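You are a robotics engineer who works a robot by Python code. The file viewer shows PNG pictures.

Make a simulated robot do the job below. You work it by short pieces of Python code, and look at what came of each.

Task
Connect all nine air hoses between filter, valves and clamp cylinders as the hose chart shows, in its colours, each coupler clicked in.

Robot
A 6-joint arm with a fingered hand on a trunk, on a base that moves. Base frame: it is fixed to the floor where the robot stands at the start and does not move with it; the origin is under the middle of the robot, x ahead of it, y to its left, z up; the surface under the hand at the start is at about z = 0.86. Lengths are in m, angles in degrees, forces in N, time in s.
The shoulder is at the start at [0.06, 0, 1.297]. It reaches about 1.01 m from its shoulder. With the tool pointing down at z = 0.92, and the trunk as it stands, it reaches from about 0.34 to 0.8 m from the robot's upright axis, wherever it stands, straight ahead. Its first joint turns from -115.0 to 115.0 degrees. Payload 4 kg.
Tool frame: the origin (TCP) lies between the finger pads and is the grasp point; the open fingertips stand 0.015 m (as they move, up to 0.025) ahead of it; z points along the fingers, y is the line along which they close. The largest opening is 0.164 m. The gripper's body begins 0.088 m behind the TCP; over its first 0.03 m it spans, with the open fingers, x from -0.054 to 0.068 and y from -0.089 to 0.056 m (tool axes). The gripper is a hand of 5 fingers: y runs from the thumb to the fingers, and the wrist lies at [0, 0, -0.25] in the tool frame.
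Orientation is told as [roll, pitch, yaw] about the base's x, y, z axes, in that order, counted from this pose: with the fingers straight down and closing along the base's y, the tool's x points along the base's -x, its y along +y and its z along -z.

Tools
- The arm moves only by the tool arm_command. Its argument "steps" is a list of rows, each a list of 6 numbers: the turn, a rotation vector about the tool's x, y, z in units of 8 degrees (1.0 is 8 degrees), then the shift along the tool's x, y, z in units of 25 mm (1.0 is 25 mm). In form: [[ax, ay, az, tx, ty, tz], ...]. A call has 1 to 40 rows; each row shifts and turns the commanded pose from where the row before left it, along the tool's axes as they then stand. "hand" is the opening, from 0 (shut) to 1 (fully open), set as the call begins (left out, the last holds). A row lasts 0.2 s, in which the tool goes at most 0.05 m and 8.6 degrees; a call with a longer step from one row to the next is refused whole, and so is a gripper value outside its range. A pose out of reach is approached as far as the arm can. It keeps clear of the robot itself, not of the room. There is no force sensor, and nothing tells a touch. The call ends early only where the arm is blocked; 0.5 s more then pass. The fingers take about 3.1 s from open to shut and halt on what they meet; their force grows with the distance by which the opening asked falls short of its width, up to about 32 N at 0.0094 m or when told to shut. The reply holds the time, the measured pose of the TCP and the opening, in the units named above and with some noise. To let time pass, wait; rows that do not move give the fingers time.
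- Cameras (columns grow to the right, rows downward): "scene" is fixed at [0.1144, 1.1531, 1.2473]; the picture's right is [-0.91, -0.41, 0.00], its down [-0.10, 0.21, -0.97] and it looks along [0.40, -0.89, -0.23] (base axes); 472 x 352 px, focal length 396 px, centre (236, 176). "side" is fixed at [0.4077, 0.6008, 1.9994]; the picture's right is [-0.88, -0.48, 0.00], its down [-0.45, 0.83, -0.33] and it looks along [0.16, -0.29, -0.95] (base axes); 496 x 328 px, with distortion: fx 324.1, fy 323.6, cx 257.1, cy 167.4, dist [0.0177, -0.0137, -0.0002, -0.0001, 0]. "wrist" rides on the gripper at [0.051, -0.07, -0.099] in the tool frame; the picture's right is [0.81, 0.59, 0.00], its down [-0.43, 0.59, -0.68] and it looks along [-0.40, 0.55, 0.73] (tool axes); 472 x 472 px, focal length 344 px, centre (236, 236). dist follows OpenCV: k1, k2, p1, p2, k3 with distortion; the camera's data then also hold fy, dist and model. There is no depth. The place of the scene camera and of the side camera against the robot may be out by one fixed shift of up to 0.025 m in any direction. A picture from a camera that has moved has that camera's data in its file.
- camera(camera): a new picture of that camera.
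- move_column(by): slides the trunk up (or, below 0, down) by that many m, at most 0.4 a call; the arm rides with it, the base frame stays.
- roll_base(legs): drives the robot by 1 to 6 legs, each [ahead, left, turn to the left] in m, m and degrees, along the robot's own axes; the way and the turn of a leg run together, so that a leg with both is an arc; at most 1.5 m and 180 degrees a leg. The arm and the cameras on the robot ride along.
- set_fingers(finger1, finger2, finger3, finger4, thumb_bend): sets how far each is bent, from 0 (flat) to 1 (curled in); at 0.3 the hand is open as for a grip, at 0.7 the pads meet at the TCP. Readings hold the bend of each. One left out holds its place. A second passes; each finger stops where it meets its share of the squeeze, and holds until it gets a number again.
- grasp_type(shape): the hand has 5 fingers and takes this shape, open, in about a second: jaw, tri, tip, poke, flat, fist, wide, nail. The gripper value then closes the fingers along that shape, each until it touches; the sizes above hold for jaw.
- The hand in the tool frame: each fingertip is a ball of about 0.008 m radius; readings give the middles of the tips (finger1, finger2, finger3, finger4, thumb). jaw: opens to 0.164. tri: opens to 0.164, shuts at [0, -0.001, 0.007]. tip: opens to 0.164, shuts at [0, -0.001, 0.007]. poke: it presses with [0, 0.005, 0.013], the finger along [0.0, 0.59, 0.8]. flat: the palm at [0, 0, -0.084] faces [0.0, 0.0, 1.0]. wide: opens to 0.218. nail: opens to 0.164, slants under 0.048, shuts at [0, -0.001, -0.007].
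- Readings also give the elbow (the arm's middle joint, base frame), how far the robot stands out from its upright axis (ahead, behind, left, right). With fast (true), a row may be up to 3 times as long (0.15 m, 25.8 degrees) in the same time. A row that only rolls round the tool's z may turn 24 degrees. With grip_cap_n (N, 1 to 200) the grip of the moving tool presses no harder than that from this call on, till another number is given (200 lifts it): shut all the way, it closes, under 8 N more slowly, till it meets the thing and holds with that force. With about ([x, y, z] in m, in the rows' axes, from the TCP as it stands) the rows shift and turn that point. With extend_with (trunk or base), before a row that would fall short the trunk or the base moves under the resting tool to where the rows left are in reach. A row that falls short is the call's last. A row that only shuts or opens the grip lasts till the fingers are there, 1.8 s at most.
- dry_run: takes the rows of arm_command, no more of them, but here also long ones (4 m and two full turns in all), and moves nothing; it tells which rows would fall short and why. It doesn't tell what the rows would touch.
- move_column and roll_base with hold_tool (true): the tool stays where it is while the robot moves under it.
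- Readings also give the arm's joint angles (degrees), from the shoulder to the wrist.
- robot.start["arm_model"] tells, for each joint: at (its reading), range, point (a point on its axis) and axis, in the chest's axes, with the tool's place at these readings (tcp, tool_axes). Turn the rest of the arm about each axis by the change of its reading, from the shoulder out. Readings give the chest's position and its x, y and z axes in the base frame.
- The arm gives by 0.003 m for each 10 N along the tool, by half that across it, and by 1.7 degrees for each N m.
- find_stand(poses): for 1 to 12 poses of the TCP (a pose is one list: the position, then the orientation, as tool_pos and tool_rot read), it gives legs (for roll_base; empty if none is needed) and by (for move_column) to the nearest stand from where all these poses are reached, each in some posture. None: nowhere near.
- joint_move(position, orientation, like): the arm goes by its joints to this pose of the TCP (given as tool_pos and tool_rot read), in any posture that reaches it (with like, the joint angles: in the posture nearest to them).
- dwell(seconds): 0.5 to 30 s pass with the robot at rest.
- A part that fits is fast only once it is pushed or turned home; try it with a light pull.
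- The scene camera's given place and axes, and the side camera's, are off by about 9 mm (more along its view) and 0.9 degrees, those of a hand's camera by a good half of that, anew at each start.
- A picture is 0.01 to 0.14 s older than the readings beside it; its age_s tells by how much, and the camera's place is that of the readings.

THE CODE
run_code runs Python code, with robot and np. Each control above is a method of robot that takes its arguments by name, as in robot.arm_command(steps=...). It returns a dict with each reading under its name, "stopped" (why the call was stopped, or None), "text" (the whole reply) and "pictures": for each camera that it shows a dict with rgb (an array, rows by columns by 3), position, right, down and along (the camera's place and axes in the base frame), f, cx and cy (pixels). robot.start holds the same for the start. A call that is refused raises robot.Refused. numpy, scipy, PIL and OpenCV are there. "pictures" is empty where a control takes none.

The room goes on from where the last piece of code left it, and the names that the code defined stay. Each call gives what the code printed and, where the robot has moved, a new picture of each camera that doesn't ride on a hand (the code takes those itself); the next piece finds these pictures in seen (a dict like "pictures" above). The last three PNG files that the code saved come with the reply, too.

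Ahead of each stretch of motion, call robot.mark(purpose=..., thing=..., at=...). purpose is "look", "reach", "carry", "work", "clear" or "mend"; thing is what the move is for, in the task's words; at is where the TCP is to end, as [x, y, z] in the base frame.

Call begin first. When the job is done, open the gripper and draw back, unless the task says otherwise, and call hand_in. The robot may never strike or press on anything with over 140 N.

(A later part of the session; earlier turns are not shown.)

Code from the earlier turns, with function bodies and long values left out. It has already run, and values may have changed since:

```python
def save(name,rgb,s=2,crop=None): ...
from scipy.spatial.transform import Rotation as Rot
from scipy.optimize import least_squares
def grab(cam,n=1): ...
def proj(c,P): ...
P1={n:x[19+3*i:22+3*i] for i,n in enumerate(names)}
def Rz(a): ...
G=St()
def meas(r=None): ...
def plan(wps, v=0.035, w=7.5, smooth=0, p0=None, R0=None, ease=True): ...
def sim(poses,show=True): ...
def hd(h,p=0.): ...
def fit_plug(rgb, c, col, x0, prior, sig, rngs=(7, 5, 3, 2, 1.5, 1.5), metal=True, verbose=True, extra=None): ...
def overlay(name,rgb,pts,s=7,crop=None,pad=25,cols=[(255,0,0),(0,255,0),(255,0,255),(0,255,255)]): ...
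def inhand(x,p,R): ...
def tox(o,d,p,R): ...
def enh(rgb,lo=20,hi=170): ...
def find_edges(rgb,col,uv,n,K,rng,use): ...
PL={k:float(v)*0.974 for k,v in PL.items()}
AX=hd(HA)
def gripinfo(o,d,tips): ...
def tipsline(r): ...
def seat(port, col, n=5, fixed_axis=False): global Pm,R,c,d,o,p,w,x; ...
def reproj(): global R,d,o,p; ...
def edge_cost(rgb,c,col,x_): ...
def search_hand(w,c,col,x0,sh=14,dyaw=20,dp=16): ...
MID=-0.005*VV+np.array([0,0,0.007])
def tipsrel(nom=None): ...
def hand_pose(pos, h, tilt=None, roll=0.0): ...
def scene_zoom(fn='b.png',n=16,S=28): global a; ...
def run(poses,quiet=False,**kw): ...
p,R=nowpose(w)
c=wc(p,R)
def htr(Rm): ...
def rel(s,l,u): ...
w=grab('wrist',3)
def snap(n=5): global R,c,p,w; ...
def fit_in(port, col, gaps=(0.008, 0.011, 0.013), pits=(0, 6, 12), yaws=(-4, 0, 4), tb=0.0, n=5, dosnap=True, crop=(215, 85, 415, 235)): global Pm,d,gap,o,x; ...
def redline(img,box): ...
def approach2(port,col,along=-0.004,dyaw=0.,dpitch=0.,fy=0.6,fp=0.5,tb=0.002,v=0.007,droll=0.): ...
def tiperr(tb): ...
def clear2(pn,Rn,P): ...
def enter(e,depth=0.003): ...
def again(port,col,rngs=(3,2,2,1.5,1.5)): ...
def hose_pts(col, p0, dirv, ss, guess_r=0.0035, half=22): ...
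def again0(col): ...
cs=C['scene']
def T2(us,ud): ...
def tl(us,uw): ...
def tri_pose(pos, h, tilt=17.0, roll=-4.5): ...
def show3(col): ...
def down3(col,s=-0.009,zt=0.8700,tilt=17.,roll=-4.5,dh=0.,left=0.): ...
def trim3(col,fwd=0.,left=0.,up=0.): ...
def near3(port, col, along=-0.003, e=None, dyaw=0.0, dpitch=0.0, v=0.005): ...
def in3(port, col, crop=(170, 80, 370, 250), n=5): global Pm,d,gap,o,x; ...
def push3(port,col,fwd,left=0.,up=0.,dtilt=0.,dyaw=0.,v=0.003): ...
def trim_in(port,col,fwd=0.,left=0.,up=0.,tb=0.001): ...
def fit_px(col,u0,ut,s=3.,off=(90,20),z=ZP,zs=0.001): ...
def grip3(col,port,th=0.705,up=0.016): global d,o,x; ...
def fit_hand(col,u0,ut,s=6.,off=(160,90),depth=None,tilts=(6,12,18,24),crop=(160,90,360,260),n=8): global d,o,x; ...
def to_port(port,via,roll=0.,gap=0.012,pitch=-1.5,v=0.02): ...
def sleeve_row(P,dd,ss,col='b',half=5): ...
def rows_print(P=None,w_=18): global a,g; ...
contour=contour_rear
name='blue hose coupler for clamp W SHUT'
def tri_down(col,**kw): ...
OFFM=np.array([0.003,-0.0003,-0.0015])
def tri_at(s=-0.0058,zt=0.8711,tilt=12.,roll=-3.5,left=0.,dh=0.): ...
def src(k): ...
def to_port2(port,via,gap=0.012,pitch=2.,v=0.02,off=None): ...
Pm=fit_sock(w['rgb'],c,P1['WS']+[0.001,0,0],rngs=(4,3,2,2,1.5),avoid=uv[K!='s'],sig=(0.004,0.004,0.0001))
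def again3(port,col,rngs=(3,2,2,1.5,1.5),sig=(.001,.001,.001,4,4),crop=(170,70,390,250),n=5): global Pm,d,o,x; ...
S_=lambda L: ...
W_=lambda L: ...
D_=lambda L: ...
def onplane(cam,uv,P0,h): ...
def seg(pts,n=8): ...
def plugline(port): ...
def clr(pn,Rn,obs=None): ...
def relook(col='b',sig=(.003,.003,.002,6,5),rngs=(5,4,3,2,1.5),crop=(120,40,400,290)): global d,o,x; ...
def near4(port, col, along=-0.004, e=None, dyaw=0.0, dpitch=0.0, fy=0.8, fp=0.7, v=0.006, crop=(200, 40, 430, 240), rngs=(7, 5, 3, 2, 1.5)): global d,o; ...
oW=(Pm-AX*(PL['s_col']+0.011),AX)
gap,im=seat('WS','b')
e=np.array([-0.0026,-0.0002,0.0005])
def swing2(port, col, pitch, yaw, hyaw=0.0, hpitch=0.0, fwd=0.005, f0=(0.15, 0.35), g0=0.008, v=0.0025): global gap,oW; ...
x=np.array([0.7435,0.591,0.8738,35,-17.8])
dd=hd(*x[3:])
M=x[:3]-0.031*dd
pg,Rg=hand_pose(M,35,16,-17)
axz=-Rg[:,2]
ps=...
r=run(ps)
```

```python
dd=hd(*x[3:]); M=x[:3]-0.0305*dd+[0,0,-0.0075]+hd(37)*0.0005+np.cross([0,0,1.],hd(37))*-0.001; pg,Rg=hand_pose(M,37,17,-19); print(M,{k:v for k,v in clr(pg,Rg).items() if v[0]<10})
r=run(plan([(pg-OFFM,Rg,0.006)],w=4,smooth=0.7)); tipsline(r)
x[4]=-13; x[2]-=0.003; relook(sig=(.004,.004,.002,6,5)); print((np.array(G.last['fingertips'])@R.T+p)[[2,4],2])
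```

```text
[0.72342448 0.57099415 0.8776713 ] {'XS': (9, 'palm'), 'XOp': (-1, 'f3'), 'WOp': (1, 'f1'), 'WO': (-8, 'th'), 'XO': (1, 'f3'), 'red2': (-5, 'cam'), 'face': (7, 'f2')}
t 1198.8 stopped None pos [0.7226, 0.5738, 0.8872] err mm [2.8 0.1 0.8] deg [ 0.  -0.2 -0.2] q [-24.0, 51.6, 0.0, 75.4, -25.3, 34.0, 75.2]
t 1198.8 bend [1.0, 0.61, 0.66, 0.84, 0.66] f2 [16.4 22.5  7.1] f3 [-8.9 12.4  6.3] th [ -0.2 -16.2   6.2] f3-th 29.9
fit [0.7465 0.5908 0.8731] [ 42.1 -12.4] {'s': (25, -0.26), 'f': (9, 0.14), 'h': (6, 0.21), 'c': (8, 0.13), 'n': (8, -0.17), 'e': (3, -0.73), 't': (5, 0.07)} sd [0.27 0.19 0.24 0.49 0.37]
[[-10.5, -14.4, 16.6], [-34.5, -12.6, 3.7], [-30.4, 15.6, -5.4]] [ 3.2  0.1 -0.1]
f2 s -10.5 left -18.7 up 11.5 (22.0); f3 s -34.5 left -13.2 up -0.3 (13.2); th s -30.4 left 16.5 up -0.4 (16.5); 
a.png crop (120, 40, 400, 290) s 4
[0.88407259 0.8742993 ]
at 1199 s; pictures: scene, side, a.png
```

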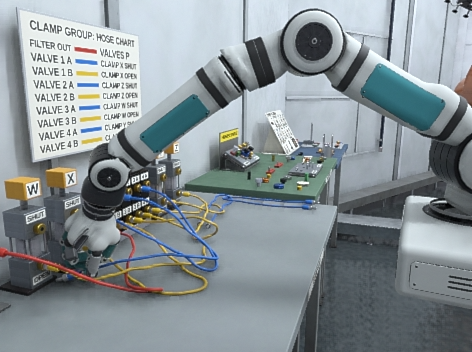

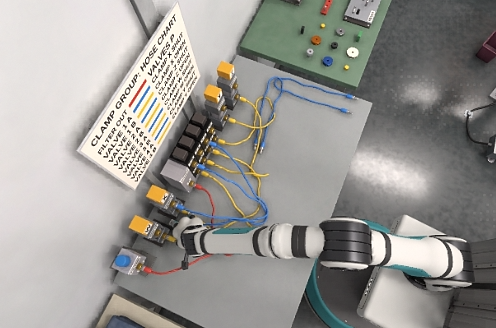

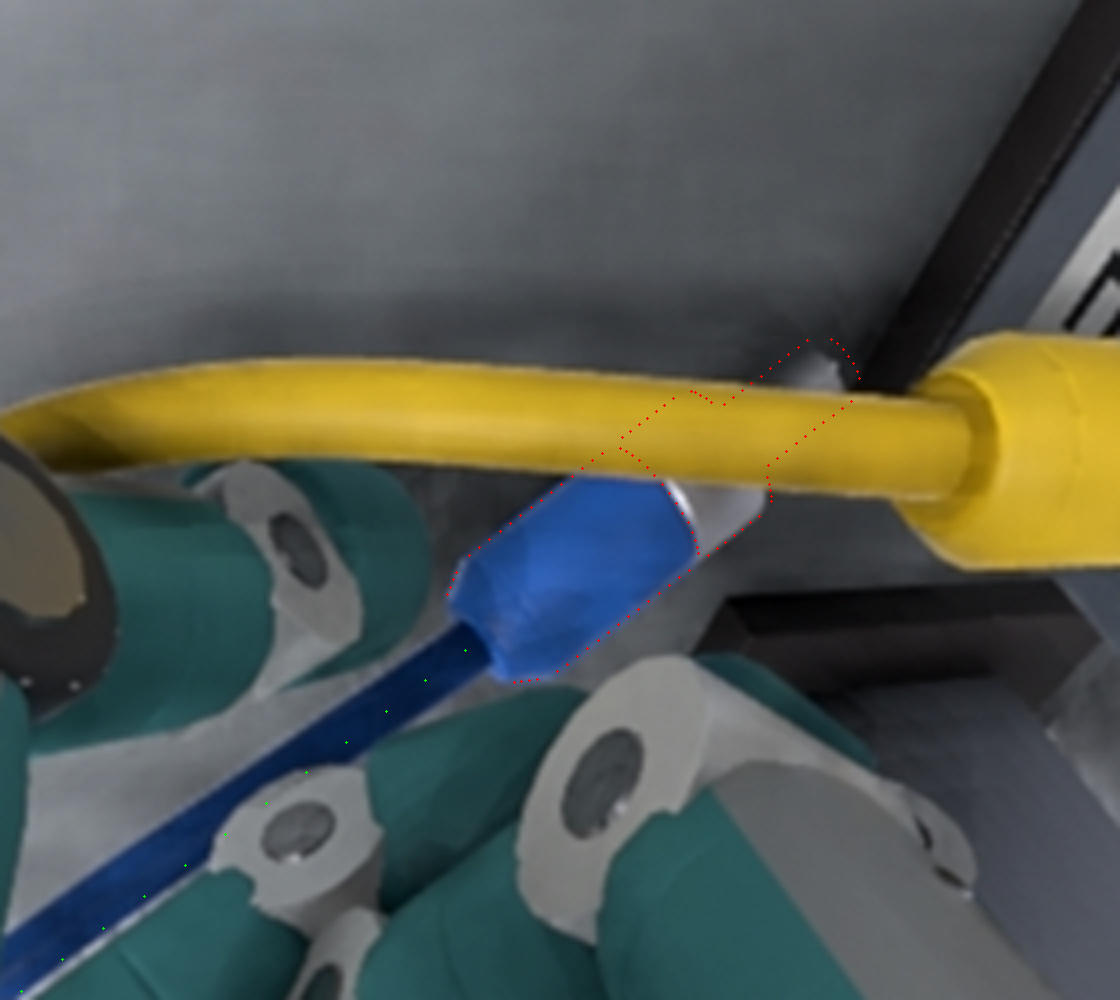

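```python
def fit_ontable(col,x0,ztip=0.8655,kinds='sfh',rngs=(3,2,2,1.5),tip_px=None):
    sc=np.array([1e-3,1e-3,1e-3,1,1]); y=x0.copy()
    for rng in rngs:
        uv,n_,K=contour(c,y[:3],hd(*y[3:])); pts,W=find_edges(w['rgb'],col,uv,n_,K,rng,kinds)
        def f(z):
            z=z*sc; u,nn,_=contour(c,z[:3],hd(*z[3:])); e=((u-pts)*nn).sum(1)*W/0.4; e=e/np.sqrt(np.sqrt(1+(e/2)**2)); q=z[:3]+0.023*hd(*z[3:])
            return np.r_[e,(q[2]-ztip)/0.0002,(z-x0)/[.004,.004,.003,6,6]]
        y=least_squares(f,y/sc).x*sc
    return y
for zt_ in (0.8650,0.8662):
    x=fit_ontable('b',x,zt_); o,d=inhand(x,p,R); print(x.round(4)); gripinfo(o,d,G.last['fingertips'])
dd=hd(*x[3:]); overlay('a.png',enh(w['rgb'],5,200),[contour(c,x[:3],dd)[0],proj(c,np.array([x[:3]-s_*dd for s_ in np.arange(0.024,0.08,0.005)]))],s=4,crop=(120,40,400,290))
a=grab('scene',16); overlay('b.png',a['rgb'],[proj(cs,np.array([x[:3]-s_*dd for s_ in np.arange(-0.024,0.08,0.004)]))+[1.3,0.2]],s=18,crop=(50,245,125,295))
```

```text
[  0.7469   0.5894   0.8722  34.5369 -17.9573]
f2 s -10.1 left -18.5 up 11.8 (22.0); f3 s -32.7 left -15.3 up -3.2 (15.6); th s -31.2 left 14.6 up -3.4 (15.0); 
[  0.7467   0.59     0.8726  37.6302 -16.0179]
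f2 s -10.2 left -18.6 up 11.6 (22.0); f3 s -33.4 left -14.5 up -2.2 (14.6); th s -30.8 left 15.3 up -2.4 (15.5); 
a.png crop (120, 40, 400, 290) s 4
b.png crop (50, 245, 125, 295) s 18
at 1199 s; pictures: a.png, b.png
```

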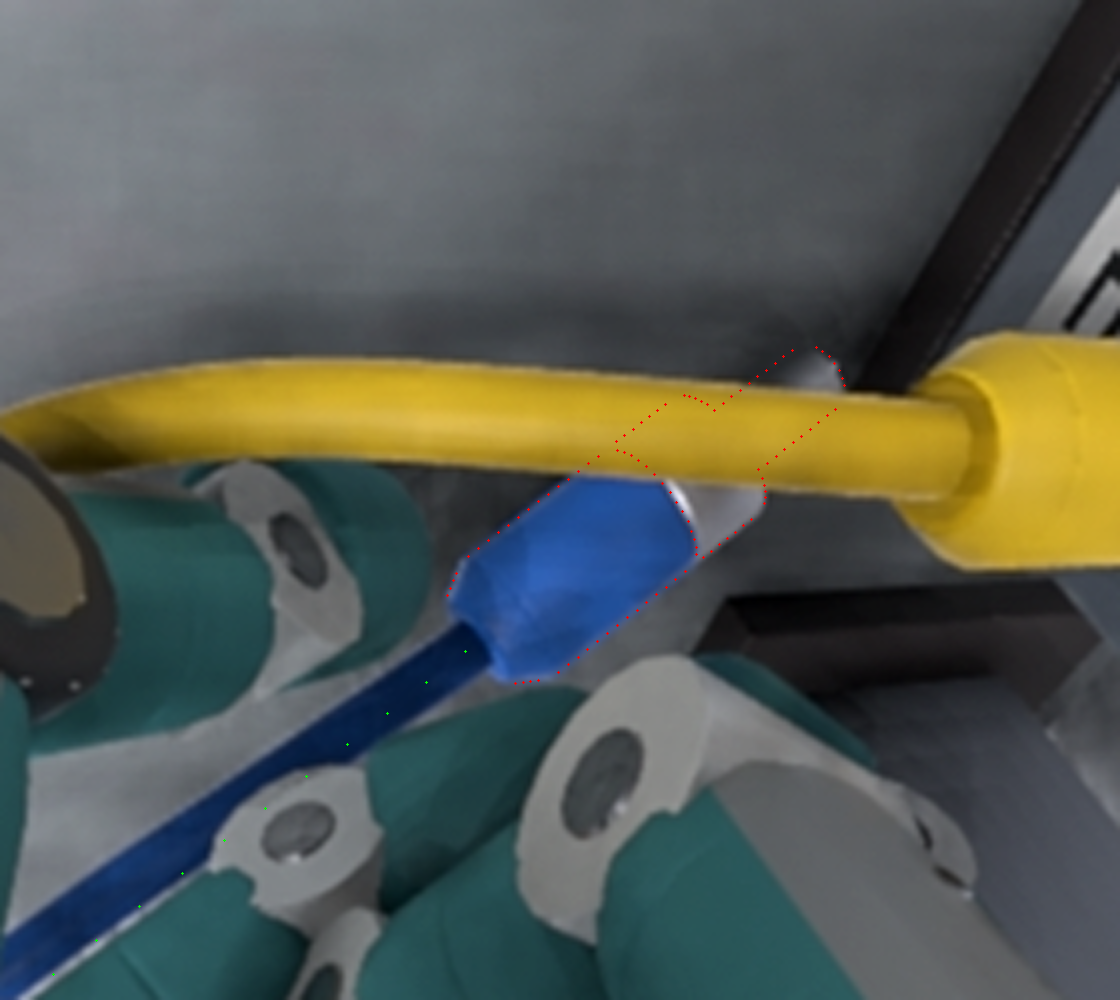

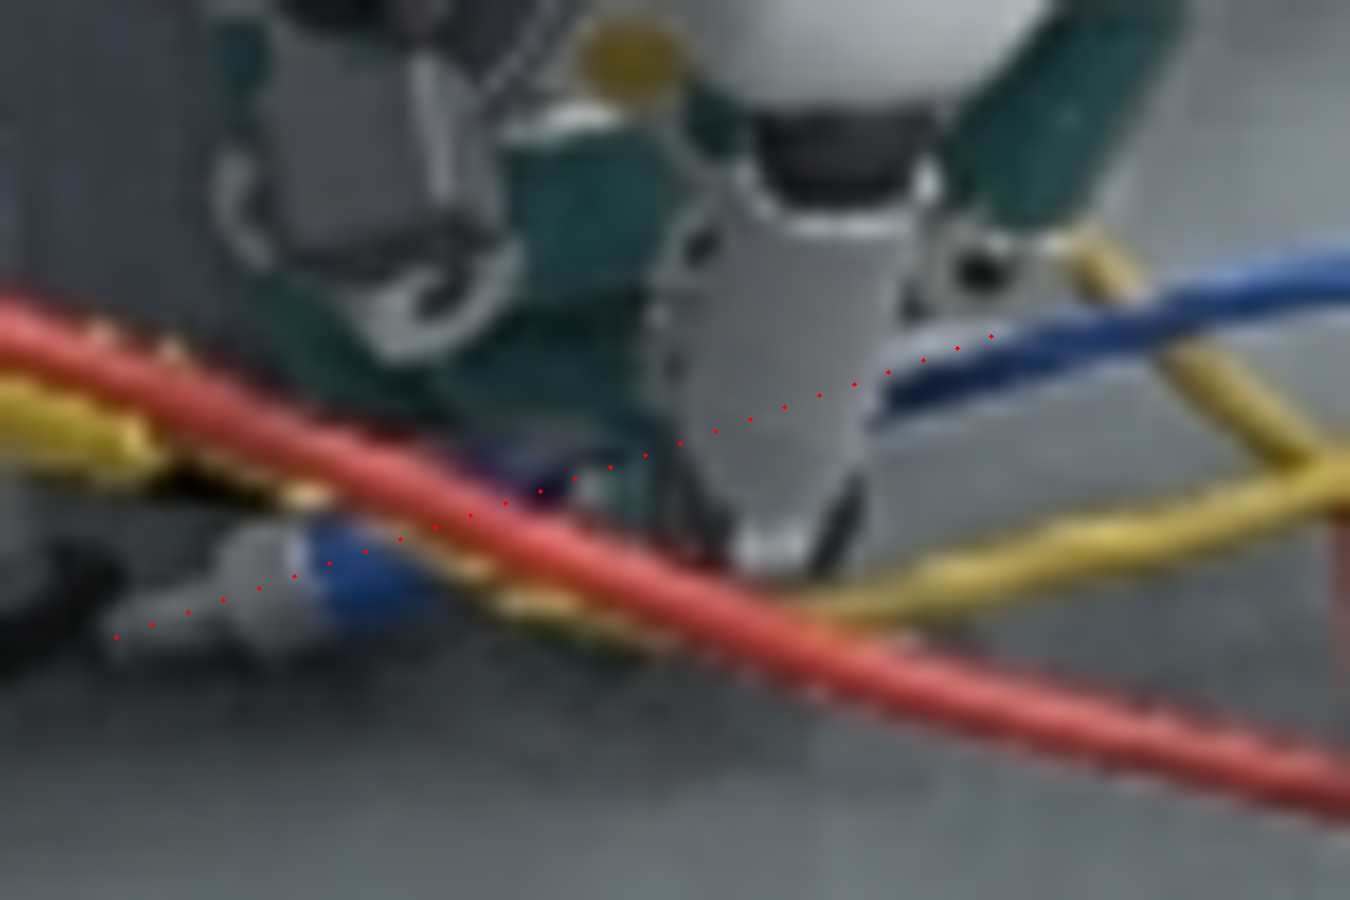

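```python
dd=hd(*x[3:]); dn=R[:,2]-(R[:,2]@dd)*dd; dn/=np.linalg.norm(dn)
r=run(plan([(G.p+dn*0.0018,G.R,0.002)])); tipsline(r); print((np.array(r['fingertips'])@meas()[1].T+meas()[0])[[2,4],2])
r=robot.set_fingers(finger3=0.718,thumb_bend=0.707); G.last=r; tipsline(r)
snap(); x=fit_ontable('b',x,0.8660); o,d=inhand(x,p,R); print(x.round(4)); gripinfo(o,d,G.last['fingertips'])
robot.mark(purpose='carry',thing=name,at=[float(v) for v in P1['WS']-AX*0.05])
r=run(plan([(G.p-R[:,2]*0.012-hd(35)*0.003,G.R,0.005),(G.p-R[:,2]*0.028-hd(35)*0.012,G.R,0.008)],smooth=0.7)); tipsline(r)
snap(); x=tox(o,d,p,R); relook(rngs=(7,5,4,3,2,1.5)); print('in-hand tilt',np.degrees(np.arcsin(d[2])))
```

```text
t 1199.2 stopped None pos [0.7232, 0.573, 0.8853] err mm [3.4 0.1 0.5] deg [-0.   0.  -0.2] q [-23.9, 51.8, 0.0, 75.2, -25.1, 34.0, 74.9]
t 1199.2 bend [1.0, 0.61, 0.66, 0.84, 0.66] f2 [16.4 22.5  7.1] f3 [-8.9 12.4  6.3] th [ -0.2 -16.2   6.2] f3-th 29.9
[0.8830636 0.8732605]
t 1200.2 bend [1.0, 0.61, 0.69, 0.84, 0.7] f2 [16.4 22.5  7.1] f3 [-6.   7.3  7.1] th [  0.2 -10.9   7.7] f3-th 19.2
[  0.7475   0.5891   0.873   30.5442 -17.369 ]
f2 s -8.5 left -18.8 up 9.3 (20.9); f3 s -29.7 left -11.3 up -5.8 (12.7); th s -29.2 left 7.9 up -6.1 (10.0); 
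t 1201.8 stopped None pos [0.7012, 0.5674, 0.911] err mm [ 3.  -0.6  0.9] deg [ 0.1 -0.3 -0.2] q [-24.4, 46.1, 0.0, 81.5, -25.9, 33.5, 76.2]
t 1201.8 bend [1.0, 0.61, 0.69, 0.84, 0.7] f2 [16.4 22.5  7.1] f3 [-6.   7.3  7.1] th [  0.2 -10.9   7.7] f3-th 19.2
fit [0.7261 0.5846 0.8958] [ 34.8 -18.9] {'s': (28, 0.04), 'f': (15, 0.12), 'h': (5, 0.33), 'c': (14, -0.25), 'n': (19, -0.21), 'e': (10, -0.22), 't': (7, 0.12)} sd [0.28 0.18 0.26 0.3  0.2 ]
[[-11.1, -13.7, 17.0], [-31.5, -10.0, -0.3], [-29.5, 8.1, -6.7]] [3.4 0.7 0.1]
f2 s -11.1 left -18.4 up 11.7 (21.8); f3 s -31.5 left -9.3 up -3.5 (10.0); th s -29.5 left 9.8 up -3.8 (10.5); 
a.png crop (120, 40, 400, 290) s 4
in-hand tilt 35.71700887207752
at 1202 s; pictures: scene, side, a.png
```

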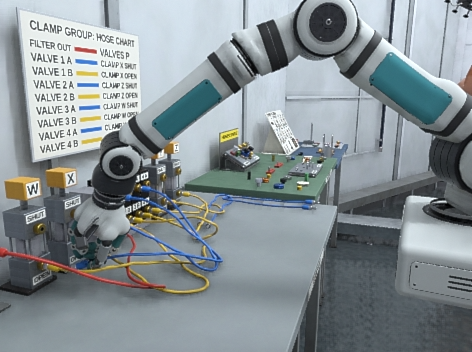

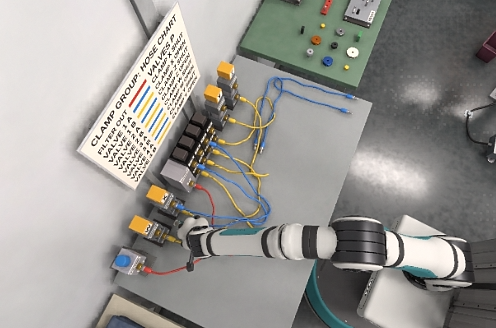

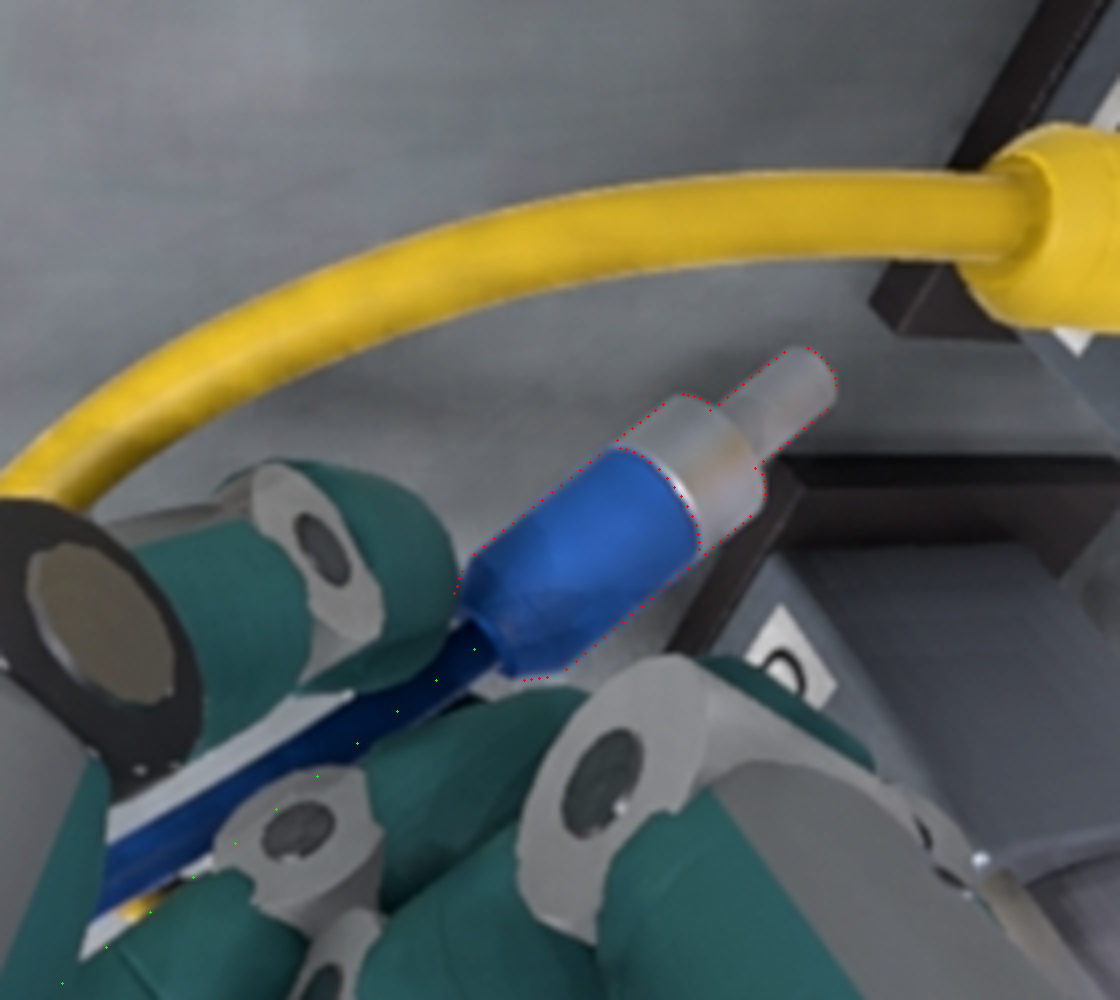

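```python
Mc=p+R@MID; end=P1['WS']-AX*0.074+[0,-0.003,-0.004]-OFFM
ps=plan([hand_pose(Mc+[-0.014,0.014,0.032]-OFFM,30,24,-15),hand_pose([0.678,0.605,0.968],10,33,-5),hand_pose(end,-4,36,0)+(0.01,)],v=0.016,w=4.5,smooth=1.2); sim(ps)
print([min(clr(*a_).items(),key=lambda kv:kv[1][0]) for a_ in ps][::2])
r=run(ps); tipsline(r)
snap(); x=tox(o,d,p,R); save('c.png',enh(w['rgb'],5,200),5,(170,40,420,260))
x1=search_hand(w,c,'b',x,sh=6,dyaw=16,dp=10) if False else x
res=[]
for dy in (0,7,14):
    for dp in (0,6,12):
        M=p+R@MID; d1=hd(x[3]+dy,x[4]+dp); x0=np.r_[x[:3]-0.031*hd(*x[3:])+0.031*d1,x[3]+dy,x[4]+dp]
        y=fit_plug(w['rgb'],c,'b',x0,x0,np.array([.003,.003,.003,6,6]),rngs=(5,4,3,2,1.5),verbose=False); res.append((edge_cost(w['rgb'],c,'b',y),y))
res.sort(key=lambda a_:a_[0]); print([round(a_[0]) for a_ in res]); o,d=inhand(res[0][1],p,R)
again3('WS','b',crop=(190,40,430,240)); gripinfo(o,d,G.last['fingertips']); z_=scene_zoom(); e=tiperr(0.0015); print(htr(R))
```

```text
rows 13 min [-31.  36.   0.  83. -42.  26.  77.] max [-25.  45.   0.  92. -25.  33. 139.] end [-31.  37.   0.  89. -42.  30. 139.] err 0.0 maxstep 6.8
[('WO', (-7, 'th')), ('XS', (3, 'f3')), ('XS', (16, 'f3')), ('XS', (29, 'f3')), ('red2', (34, 'th')), ('red2', (35, 'th')), ('red2', (35, 'th'))]
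t 1204.9 stopped None pos [0.6843, 0.6185, 0.9903] err mm [ 2.6 -1.   0.4] deg [ 0.  -0.4 -0.2] q [-30.5, 36.6, 0.0, 89.1, -42.5, 29.8, 139.5]
t 1204.9 bend [1.0, 0.61, 0.68, 0.84, 0.7] f2 [16.4 22.5  7.1] f3 [-5.7  8.1  7.9] th [ -0.2 -10.    7.8] f3-th 18.9
[43, 53, 55, 56, 57, 57, 115, 117, 118]
fit [0.7124 0.627  0.9988] [18.6 24.7] {'s': (28, 0.21), 'f': (15, -0.11), 'h': (2, -0.09), 'c': (14, -0.25), 'n': (20, -0.03), 'e': (10, 0.38), 't': (7, -0.35)} sd [0.17 0.15 0.19 0.47 0.47]
inhand [29.2 -1.1  9.5] tilt 9.4 yaw 2.8 cost 40.5 tips [[-14.2, -22.3, 5.4], [-35.1, -8.2, -2.3], [-28.8, 9.4, -5.3]]
sock [0.7596 0.6281 0.9849] d [-0.   0.3 -0. ] {'o': (11, -0.13), 'r': (14, 0.15), 'd': (24, 0.37)} sd [0.14 0.09 0.12]
tip-sock along,left,up mm [-25.9   8.4  23.8] yaw 13.1 pitch 24.7
vs map [-0.4 -1.3 -0. ]
a.png crop (190, 40, 430, 240) s 6
f2 s -14.2 left -22.9 up 1.5 (22.9); f3 s -35.1 left -7.7 up -3.7 (8.6); th s -28.8 left 10.1 up -3.7 (10.8); 
tip err with tb [-24.8   7.7  23. ]
[-4.0345474  36.43390146  0.11197181]
at 1213 s; pictures: scene, side, c.png, a.png, b.png
```

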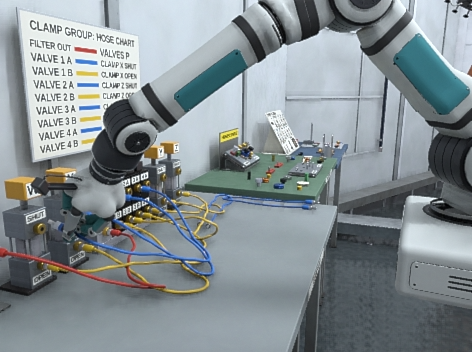

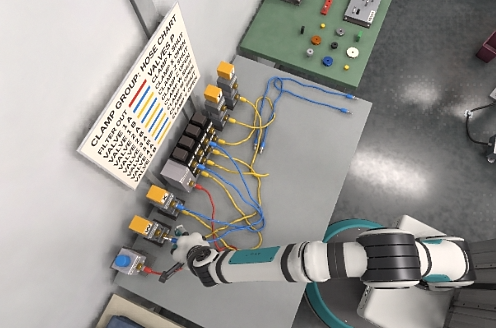

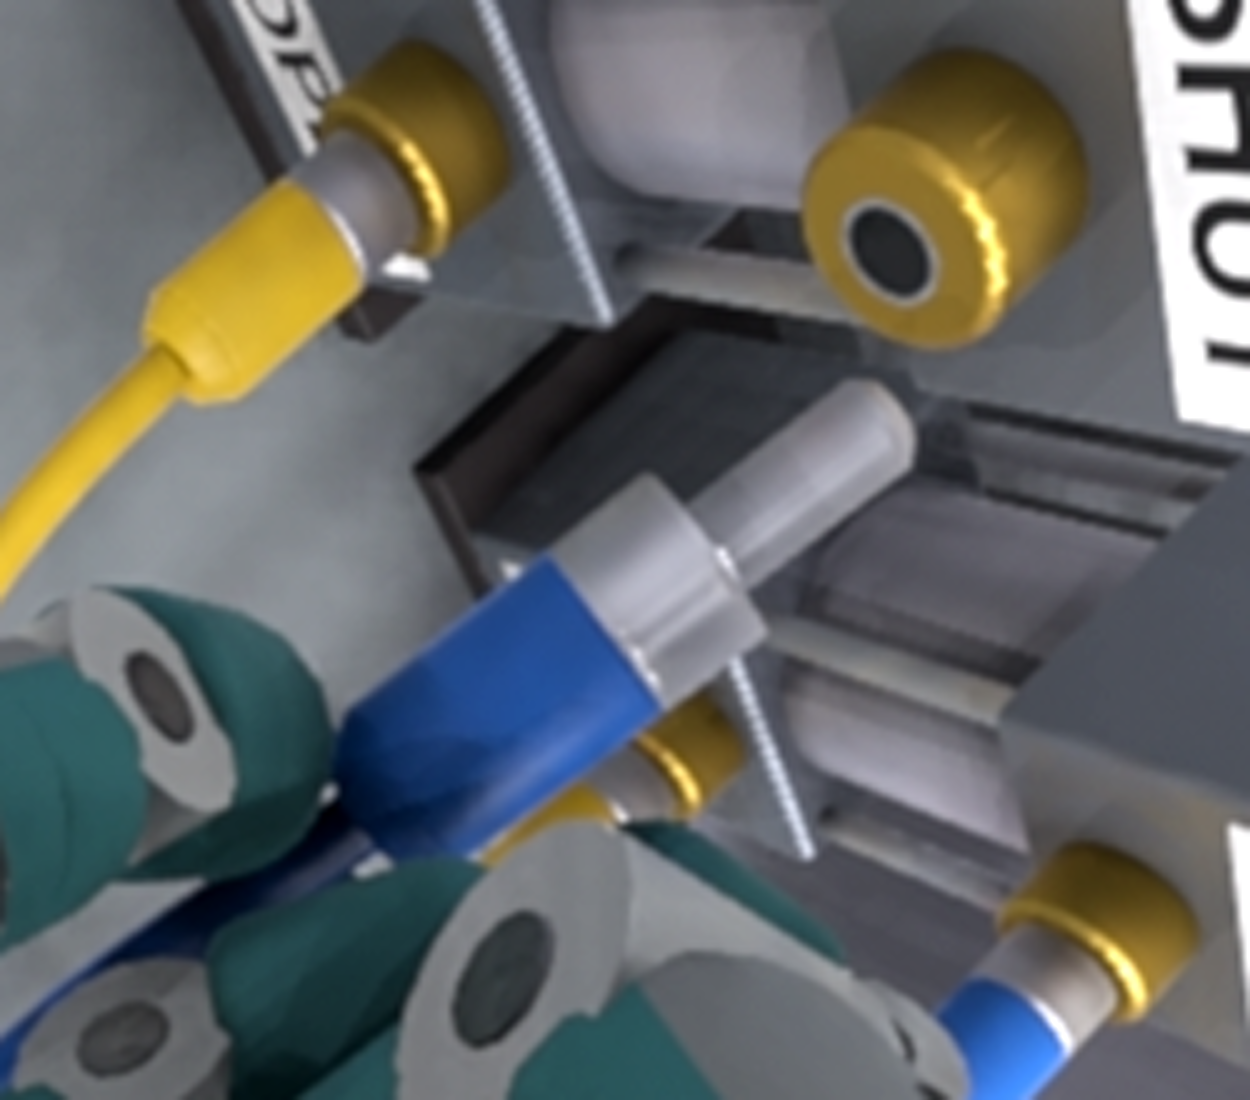

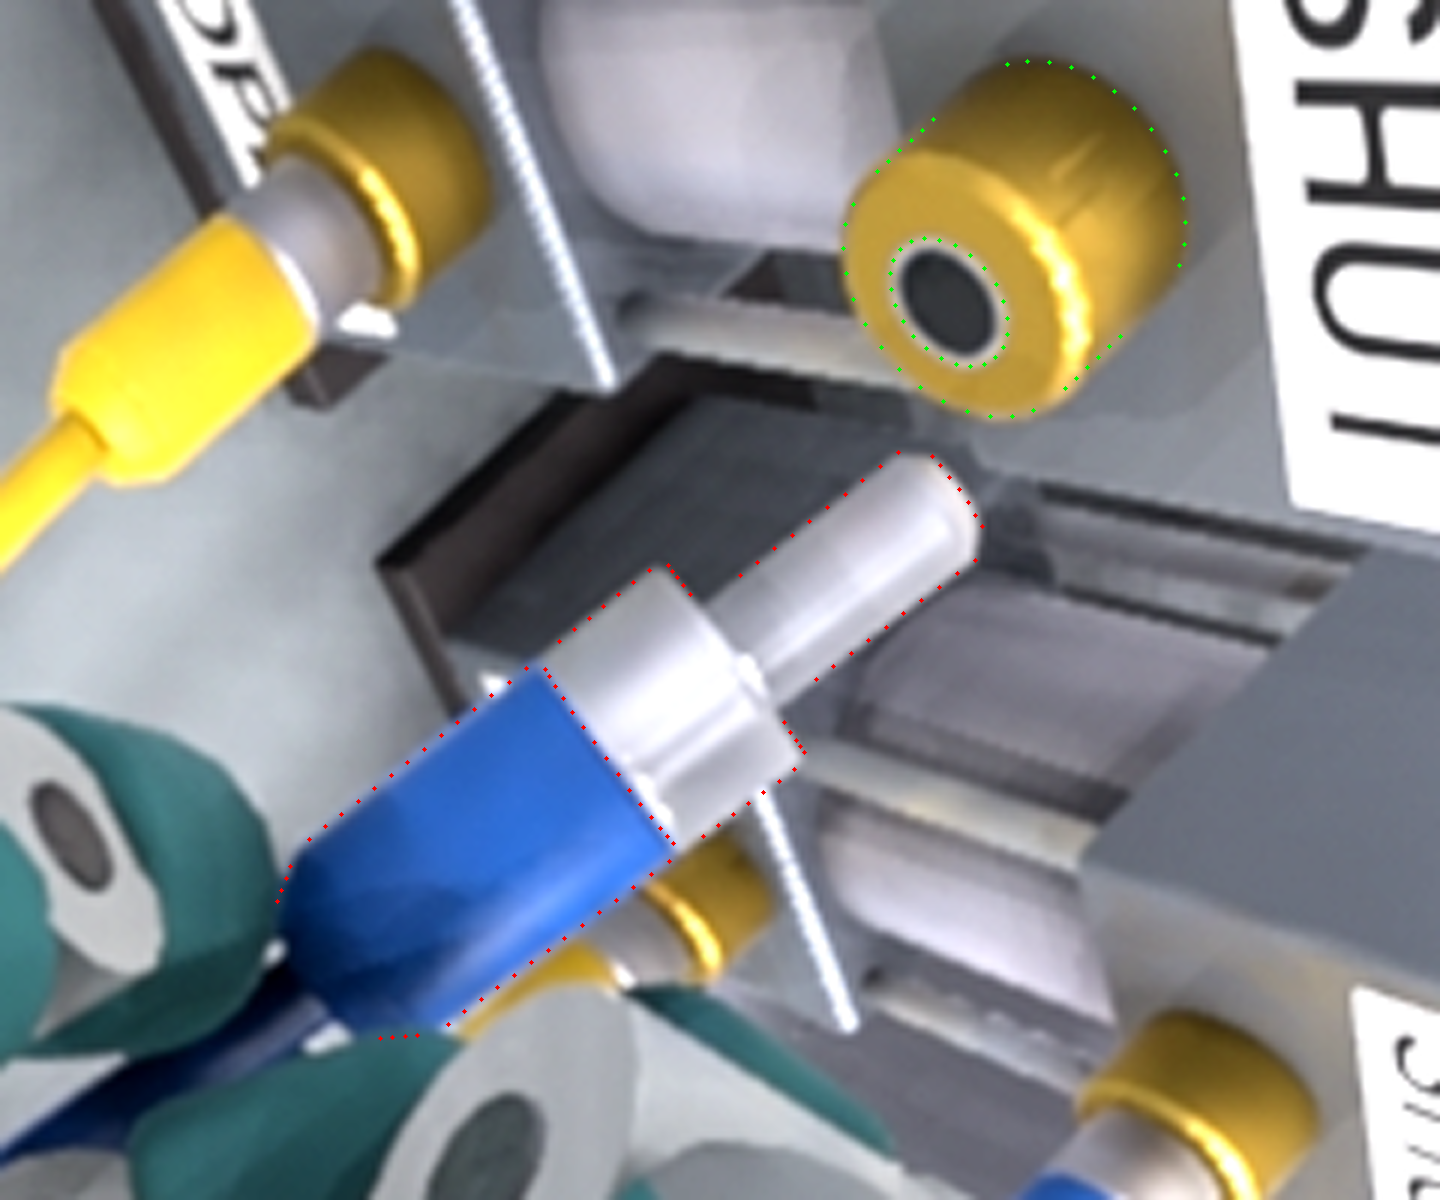

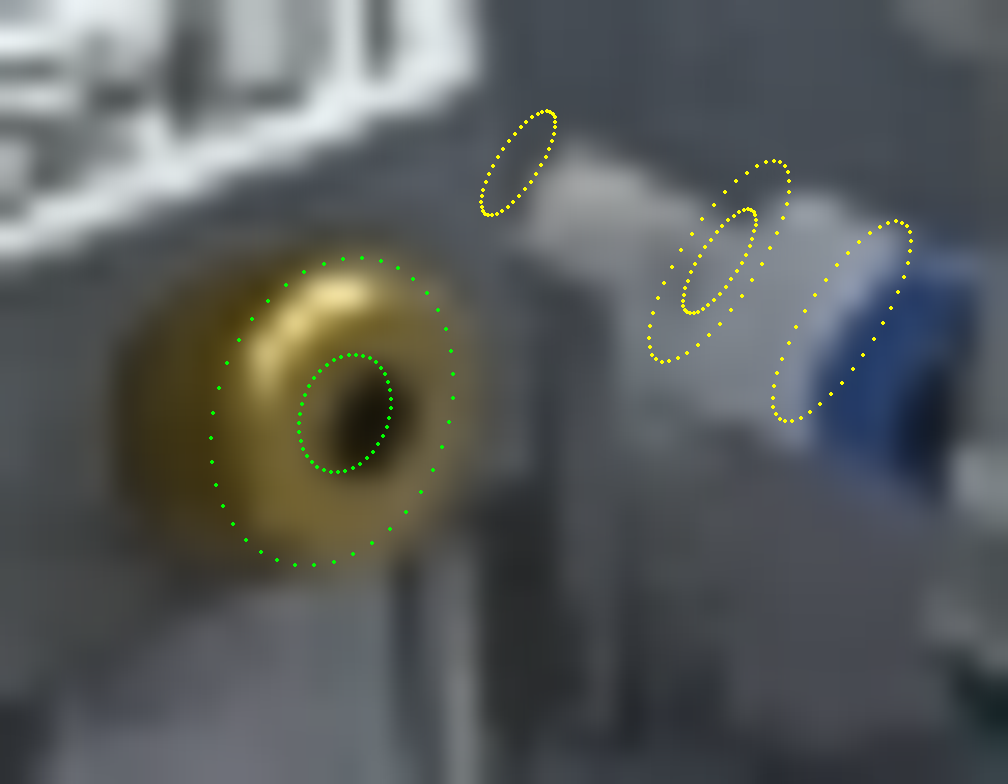

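```python
a=grab('scene',12); save('b.png',a['rgb'],7,(10,180,230,310)); snap(); save('a.png',enh(w['rgb'],5,200),2.5)
```

```text
at 1218 s; pictures: b.png, a.png
```

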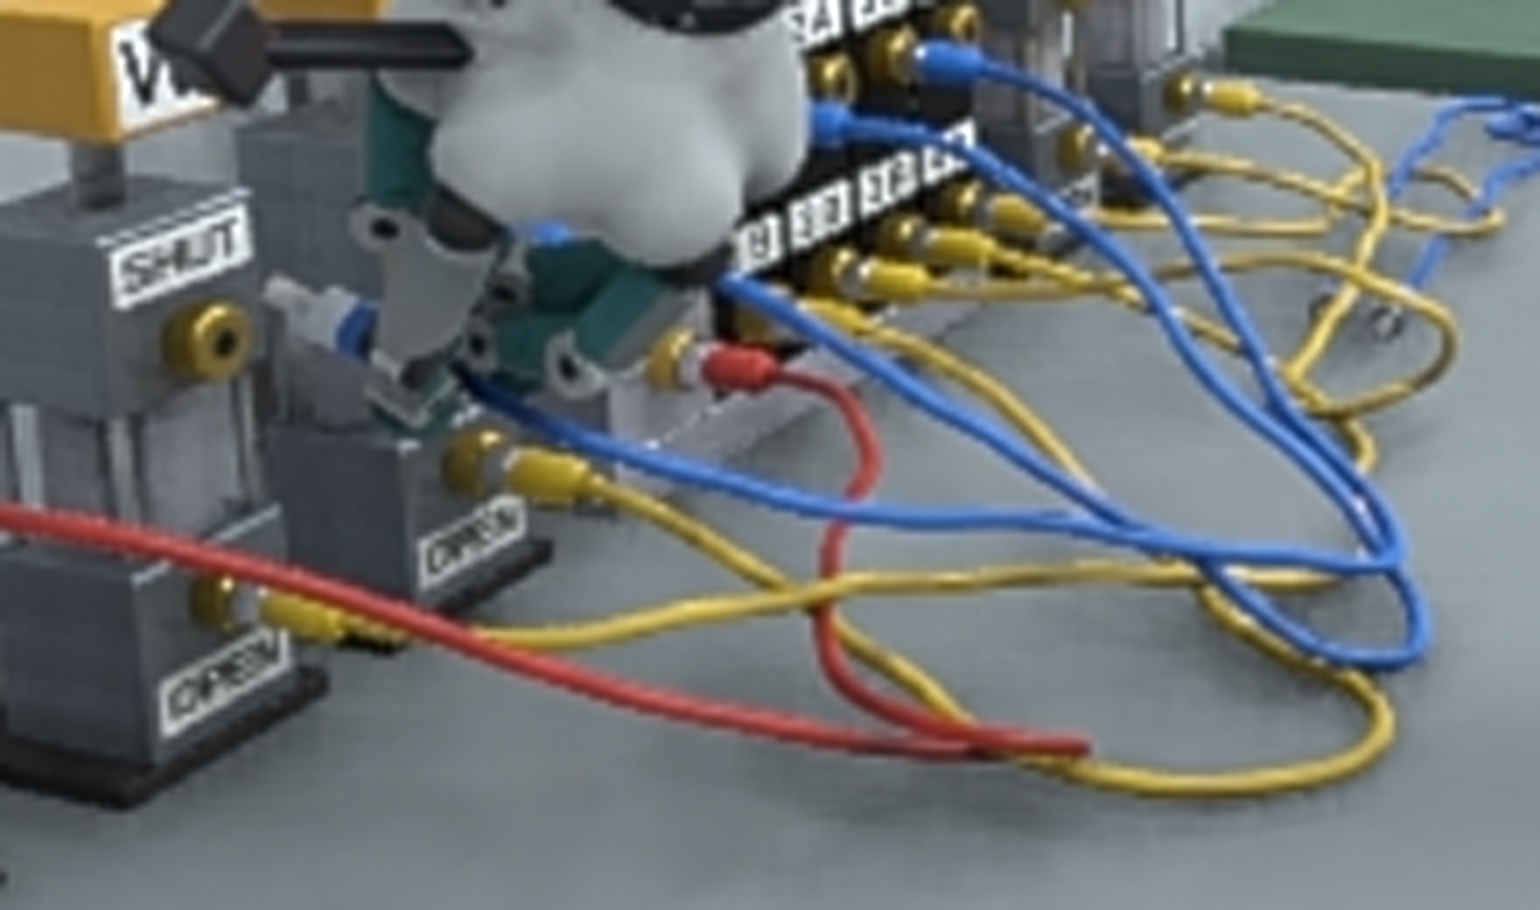

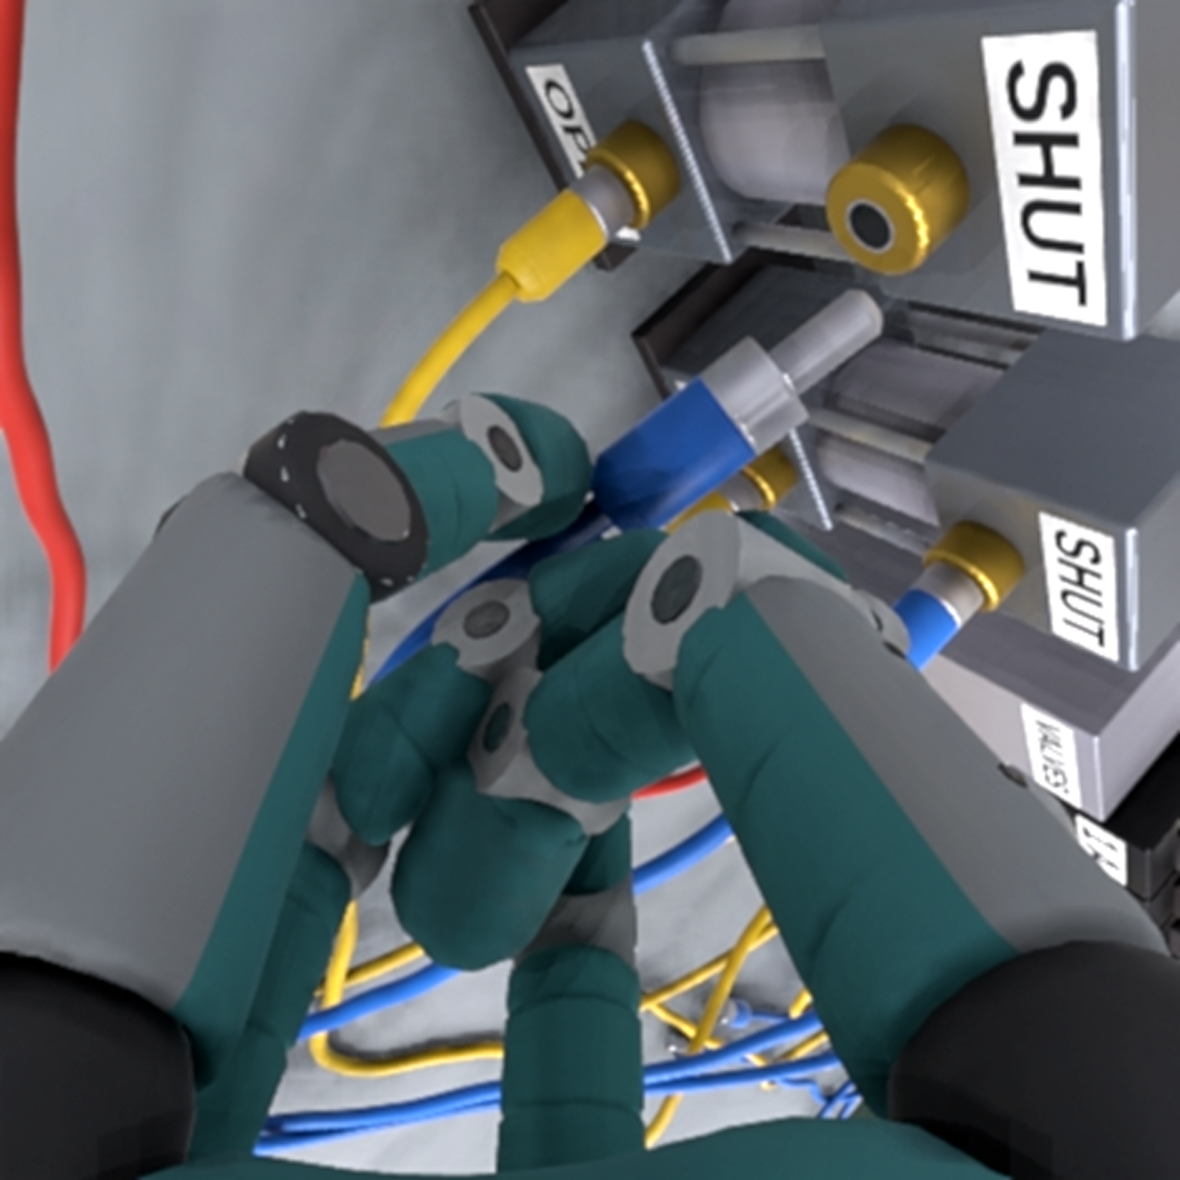

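```python
e=tiperr(0.0015); e=near4('WS','b',along=-0.012,e=e,dyaw=-7,dpitch=-19,fy=0.85,fp=0.85,v=0.007,crop=(190,40,430,240),rngs=(9,7,5,3,2,1.5)); gripinfo(o,d,G.last['fingertips']); a=grab('scene',8); save('c.png',a['rgb'],7,(10,180,230,310))
```

```text
tip err with tb [-24.8   7.7  23. ]
t 1223.5 stopped None pos [0.6948, 0.6173, 0.9821] err mm [ 3.7 -0.4  0.1] deg [ 0.3  0.1 -0.2] q [-29.0, 49.4, 0.0, 62.9, -19.5, 58.9, 119.0]
t 1223.5 bend [1.0, 0.61, 0.68, 0.84, 0.7] f2 [16.4 22.5  7.1] f3 [-5.6  8.5  8.7] th [-0.2 -9.4  6.5] f3-th 18.8
fit [0.7245 0.621  0.9834] [10.3 11.7] {'s': (21, -0.0), 'f': (15, -0.02), 'h': (4, 0.16), 'c': (14, -0.48), 'n': (19, -0.17), 'e': (10, 0.02), 't': (7, -0.02)} sd [0.06 0.17 0.19 0.26 0.29]
inhand [29.2  1.5  6.1] tilt 3.4 yaw 0.2 cost 50.3 tips [[-12.8, -20.8, 2.8], [-34.6, -7.7, -3.0], [-29.2, 10.3, -4.4]]
sock [0.7608 0.6286 0.985 ] d [-0.1  0.4  0.1] {'o': (10, -0.1), 'r': (12, -0.49), 'd': (24, -0.06)} sd [0.07 0.1  0.1 ]
tip-sock along,left,up mm [-13.6  -2.1   3.2] yaw 4.8 pitch 11.7
vs map [ 0.8 -0.7  0.1]
a.png crop (190, 40, 430, 240) s 6
hand [-10.   18.3  -6.9]
tip err with tb [-13.   -2.1   3.3]
f2 s -12.8 left -21.0 up -1.3 (21.0); f3 s -34.6 left -7.0 up -4.5 (8.3); th s -29.2 left 11.0 up -2.3 (11.2);
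at 1224 s; pictures: scene, side, a.png, b.png, c.png
```

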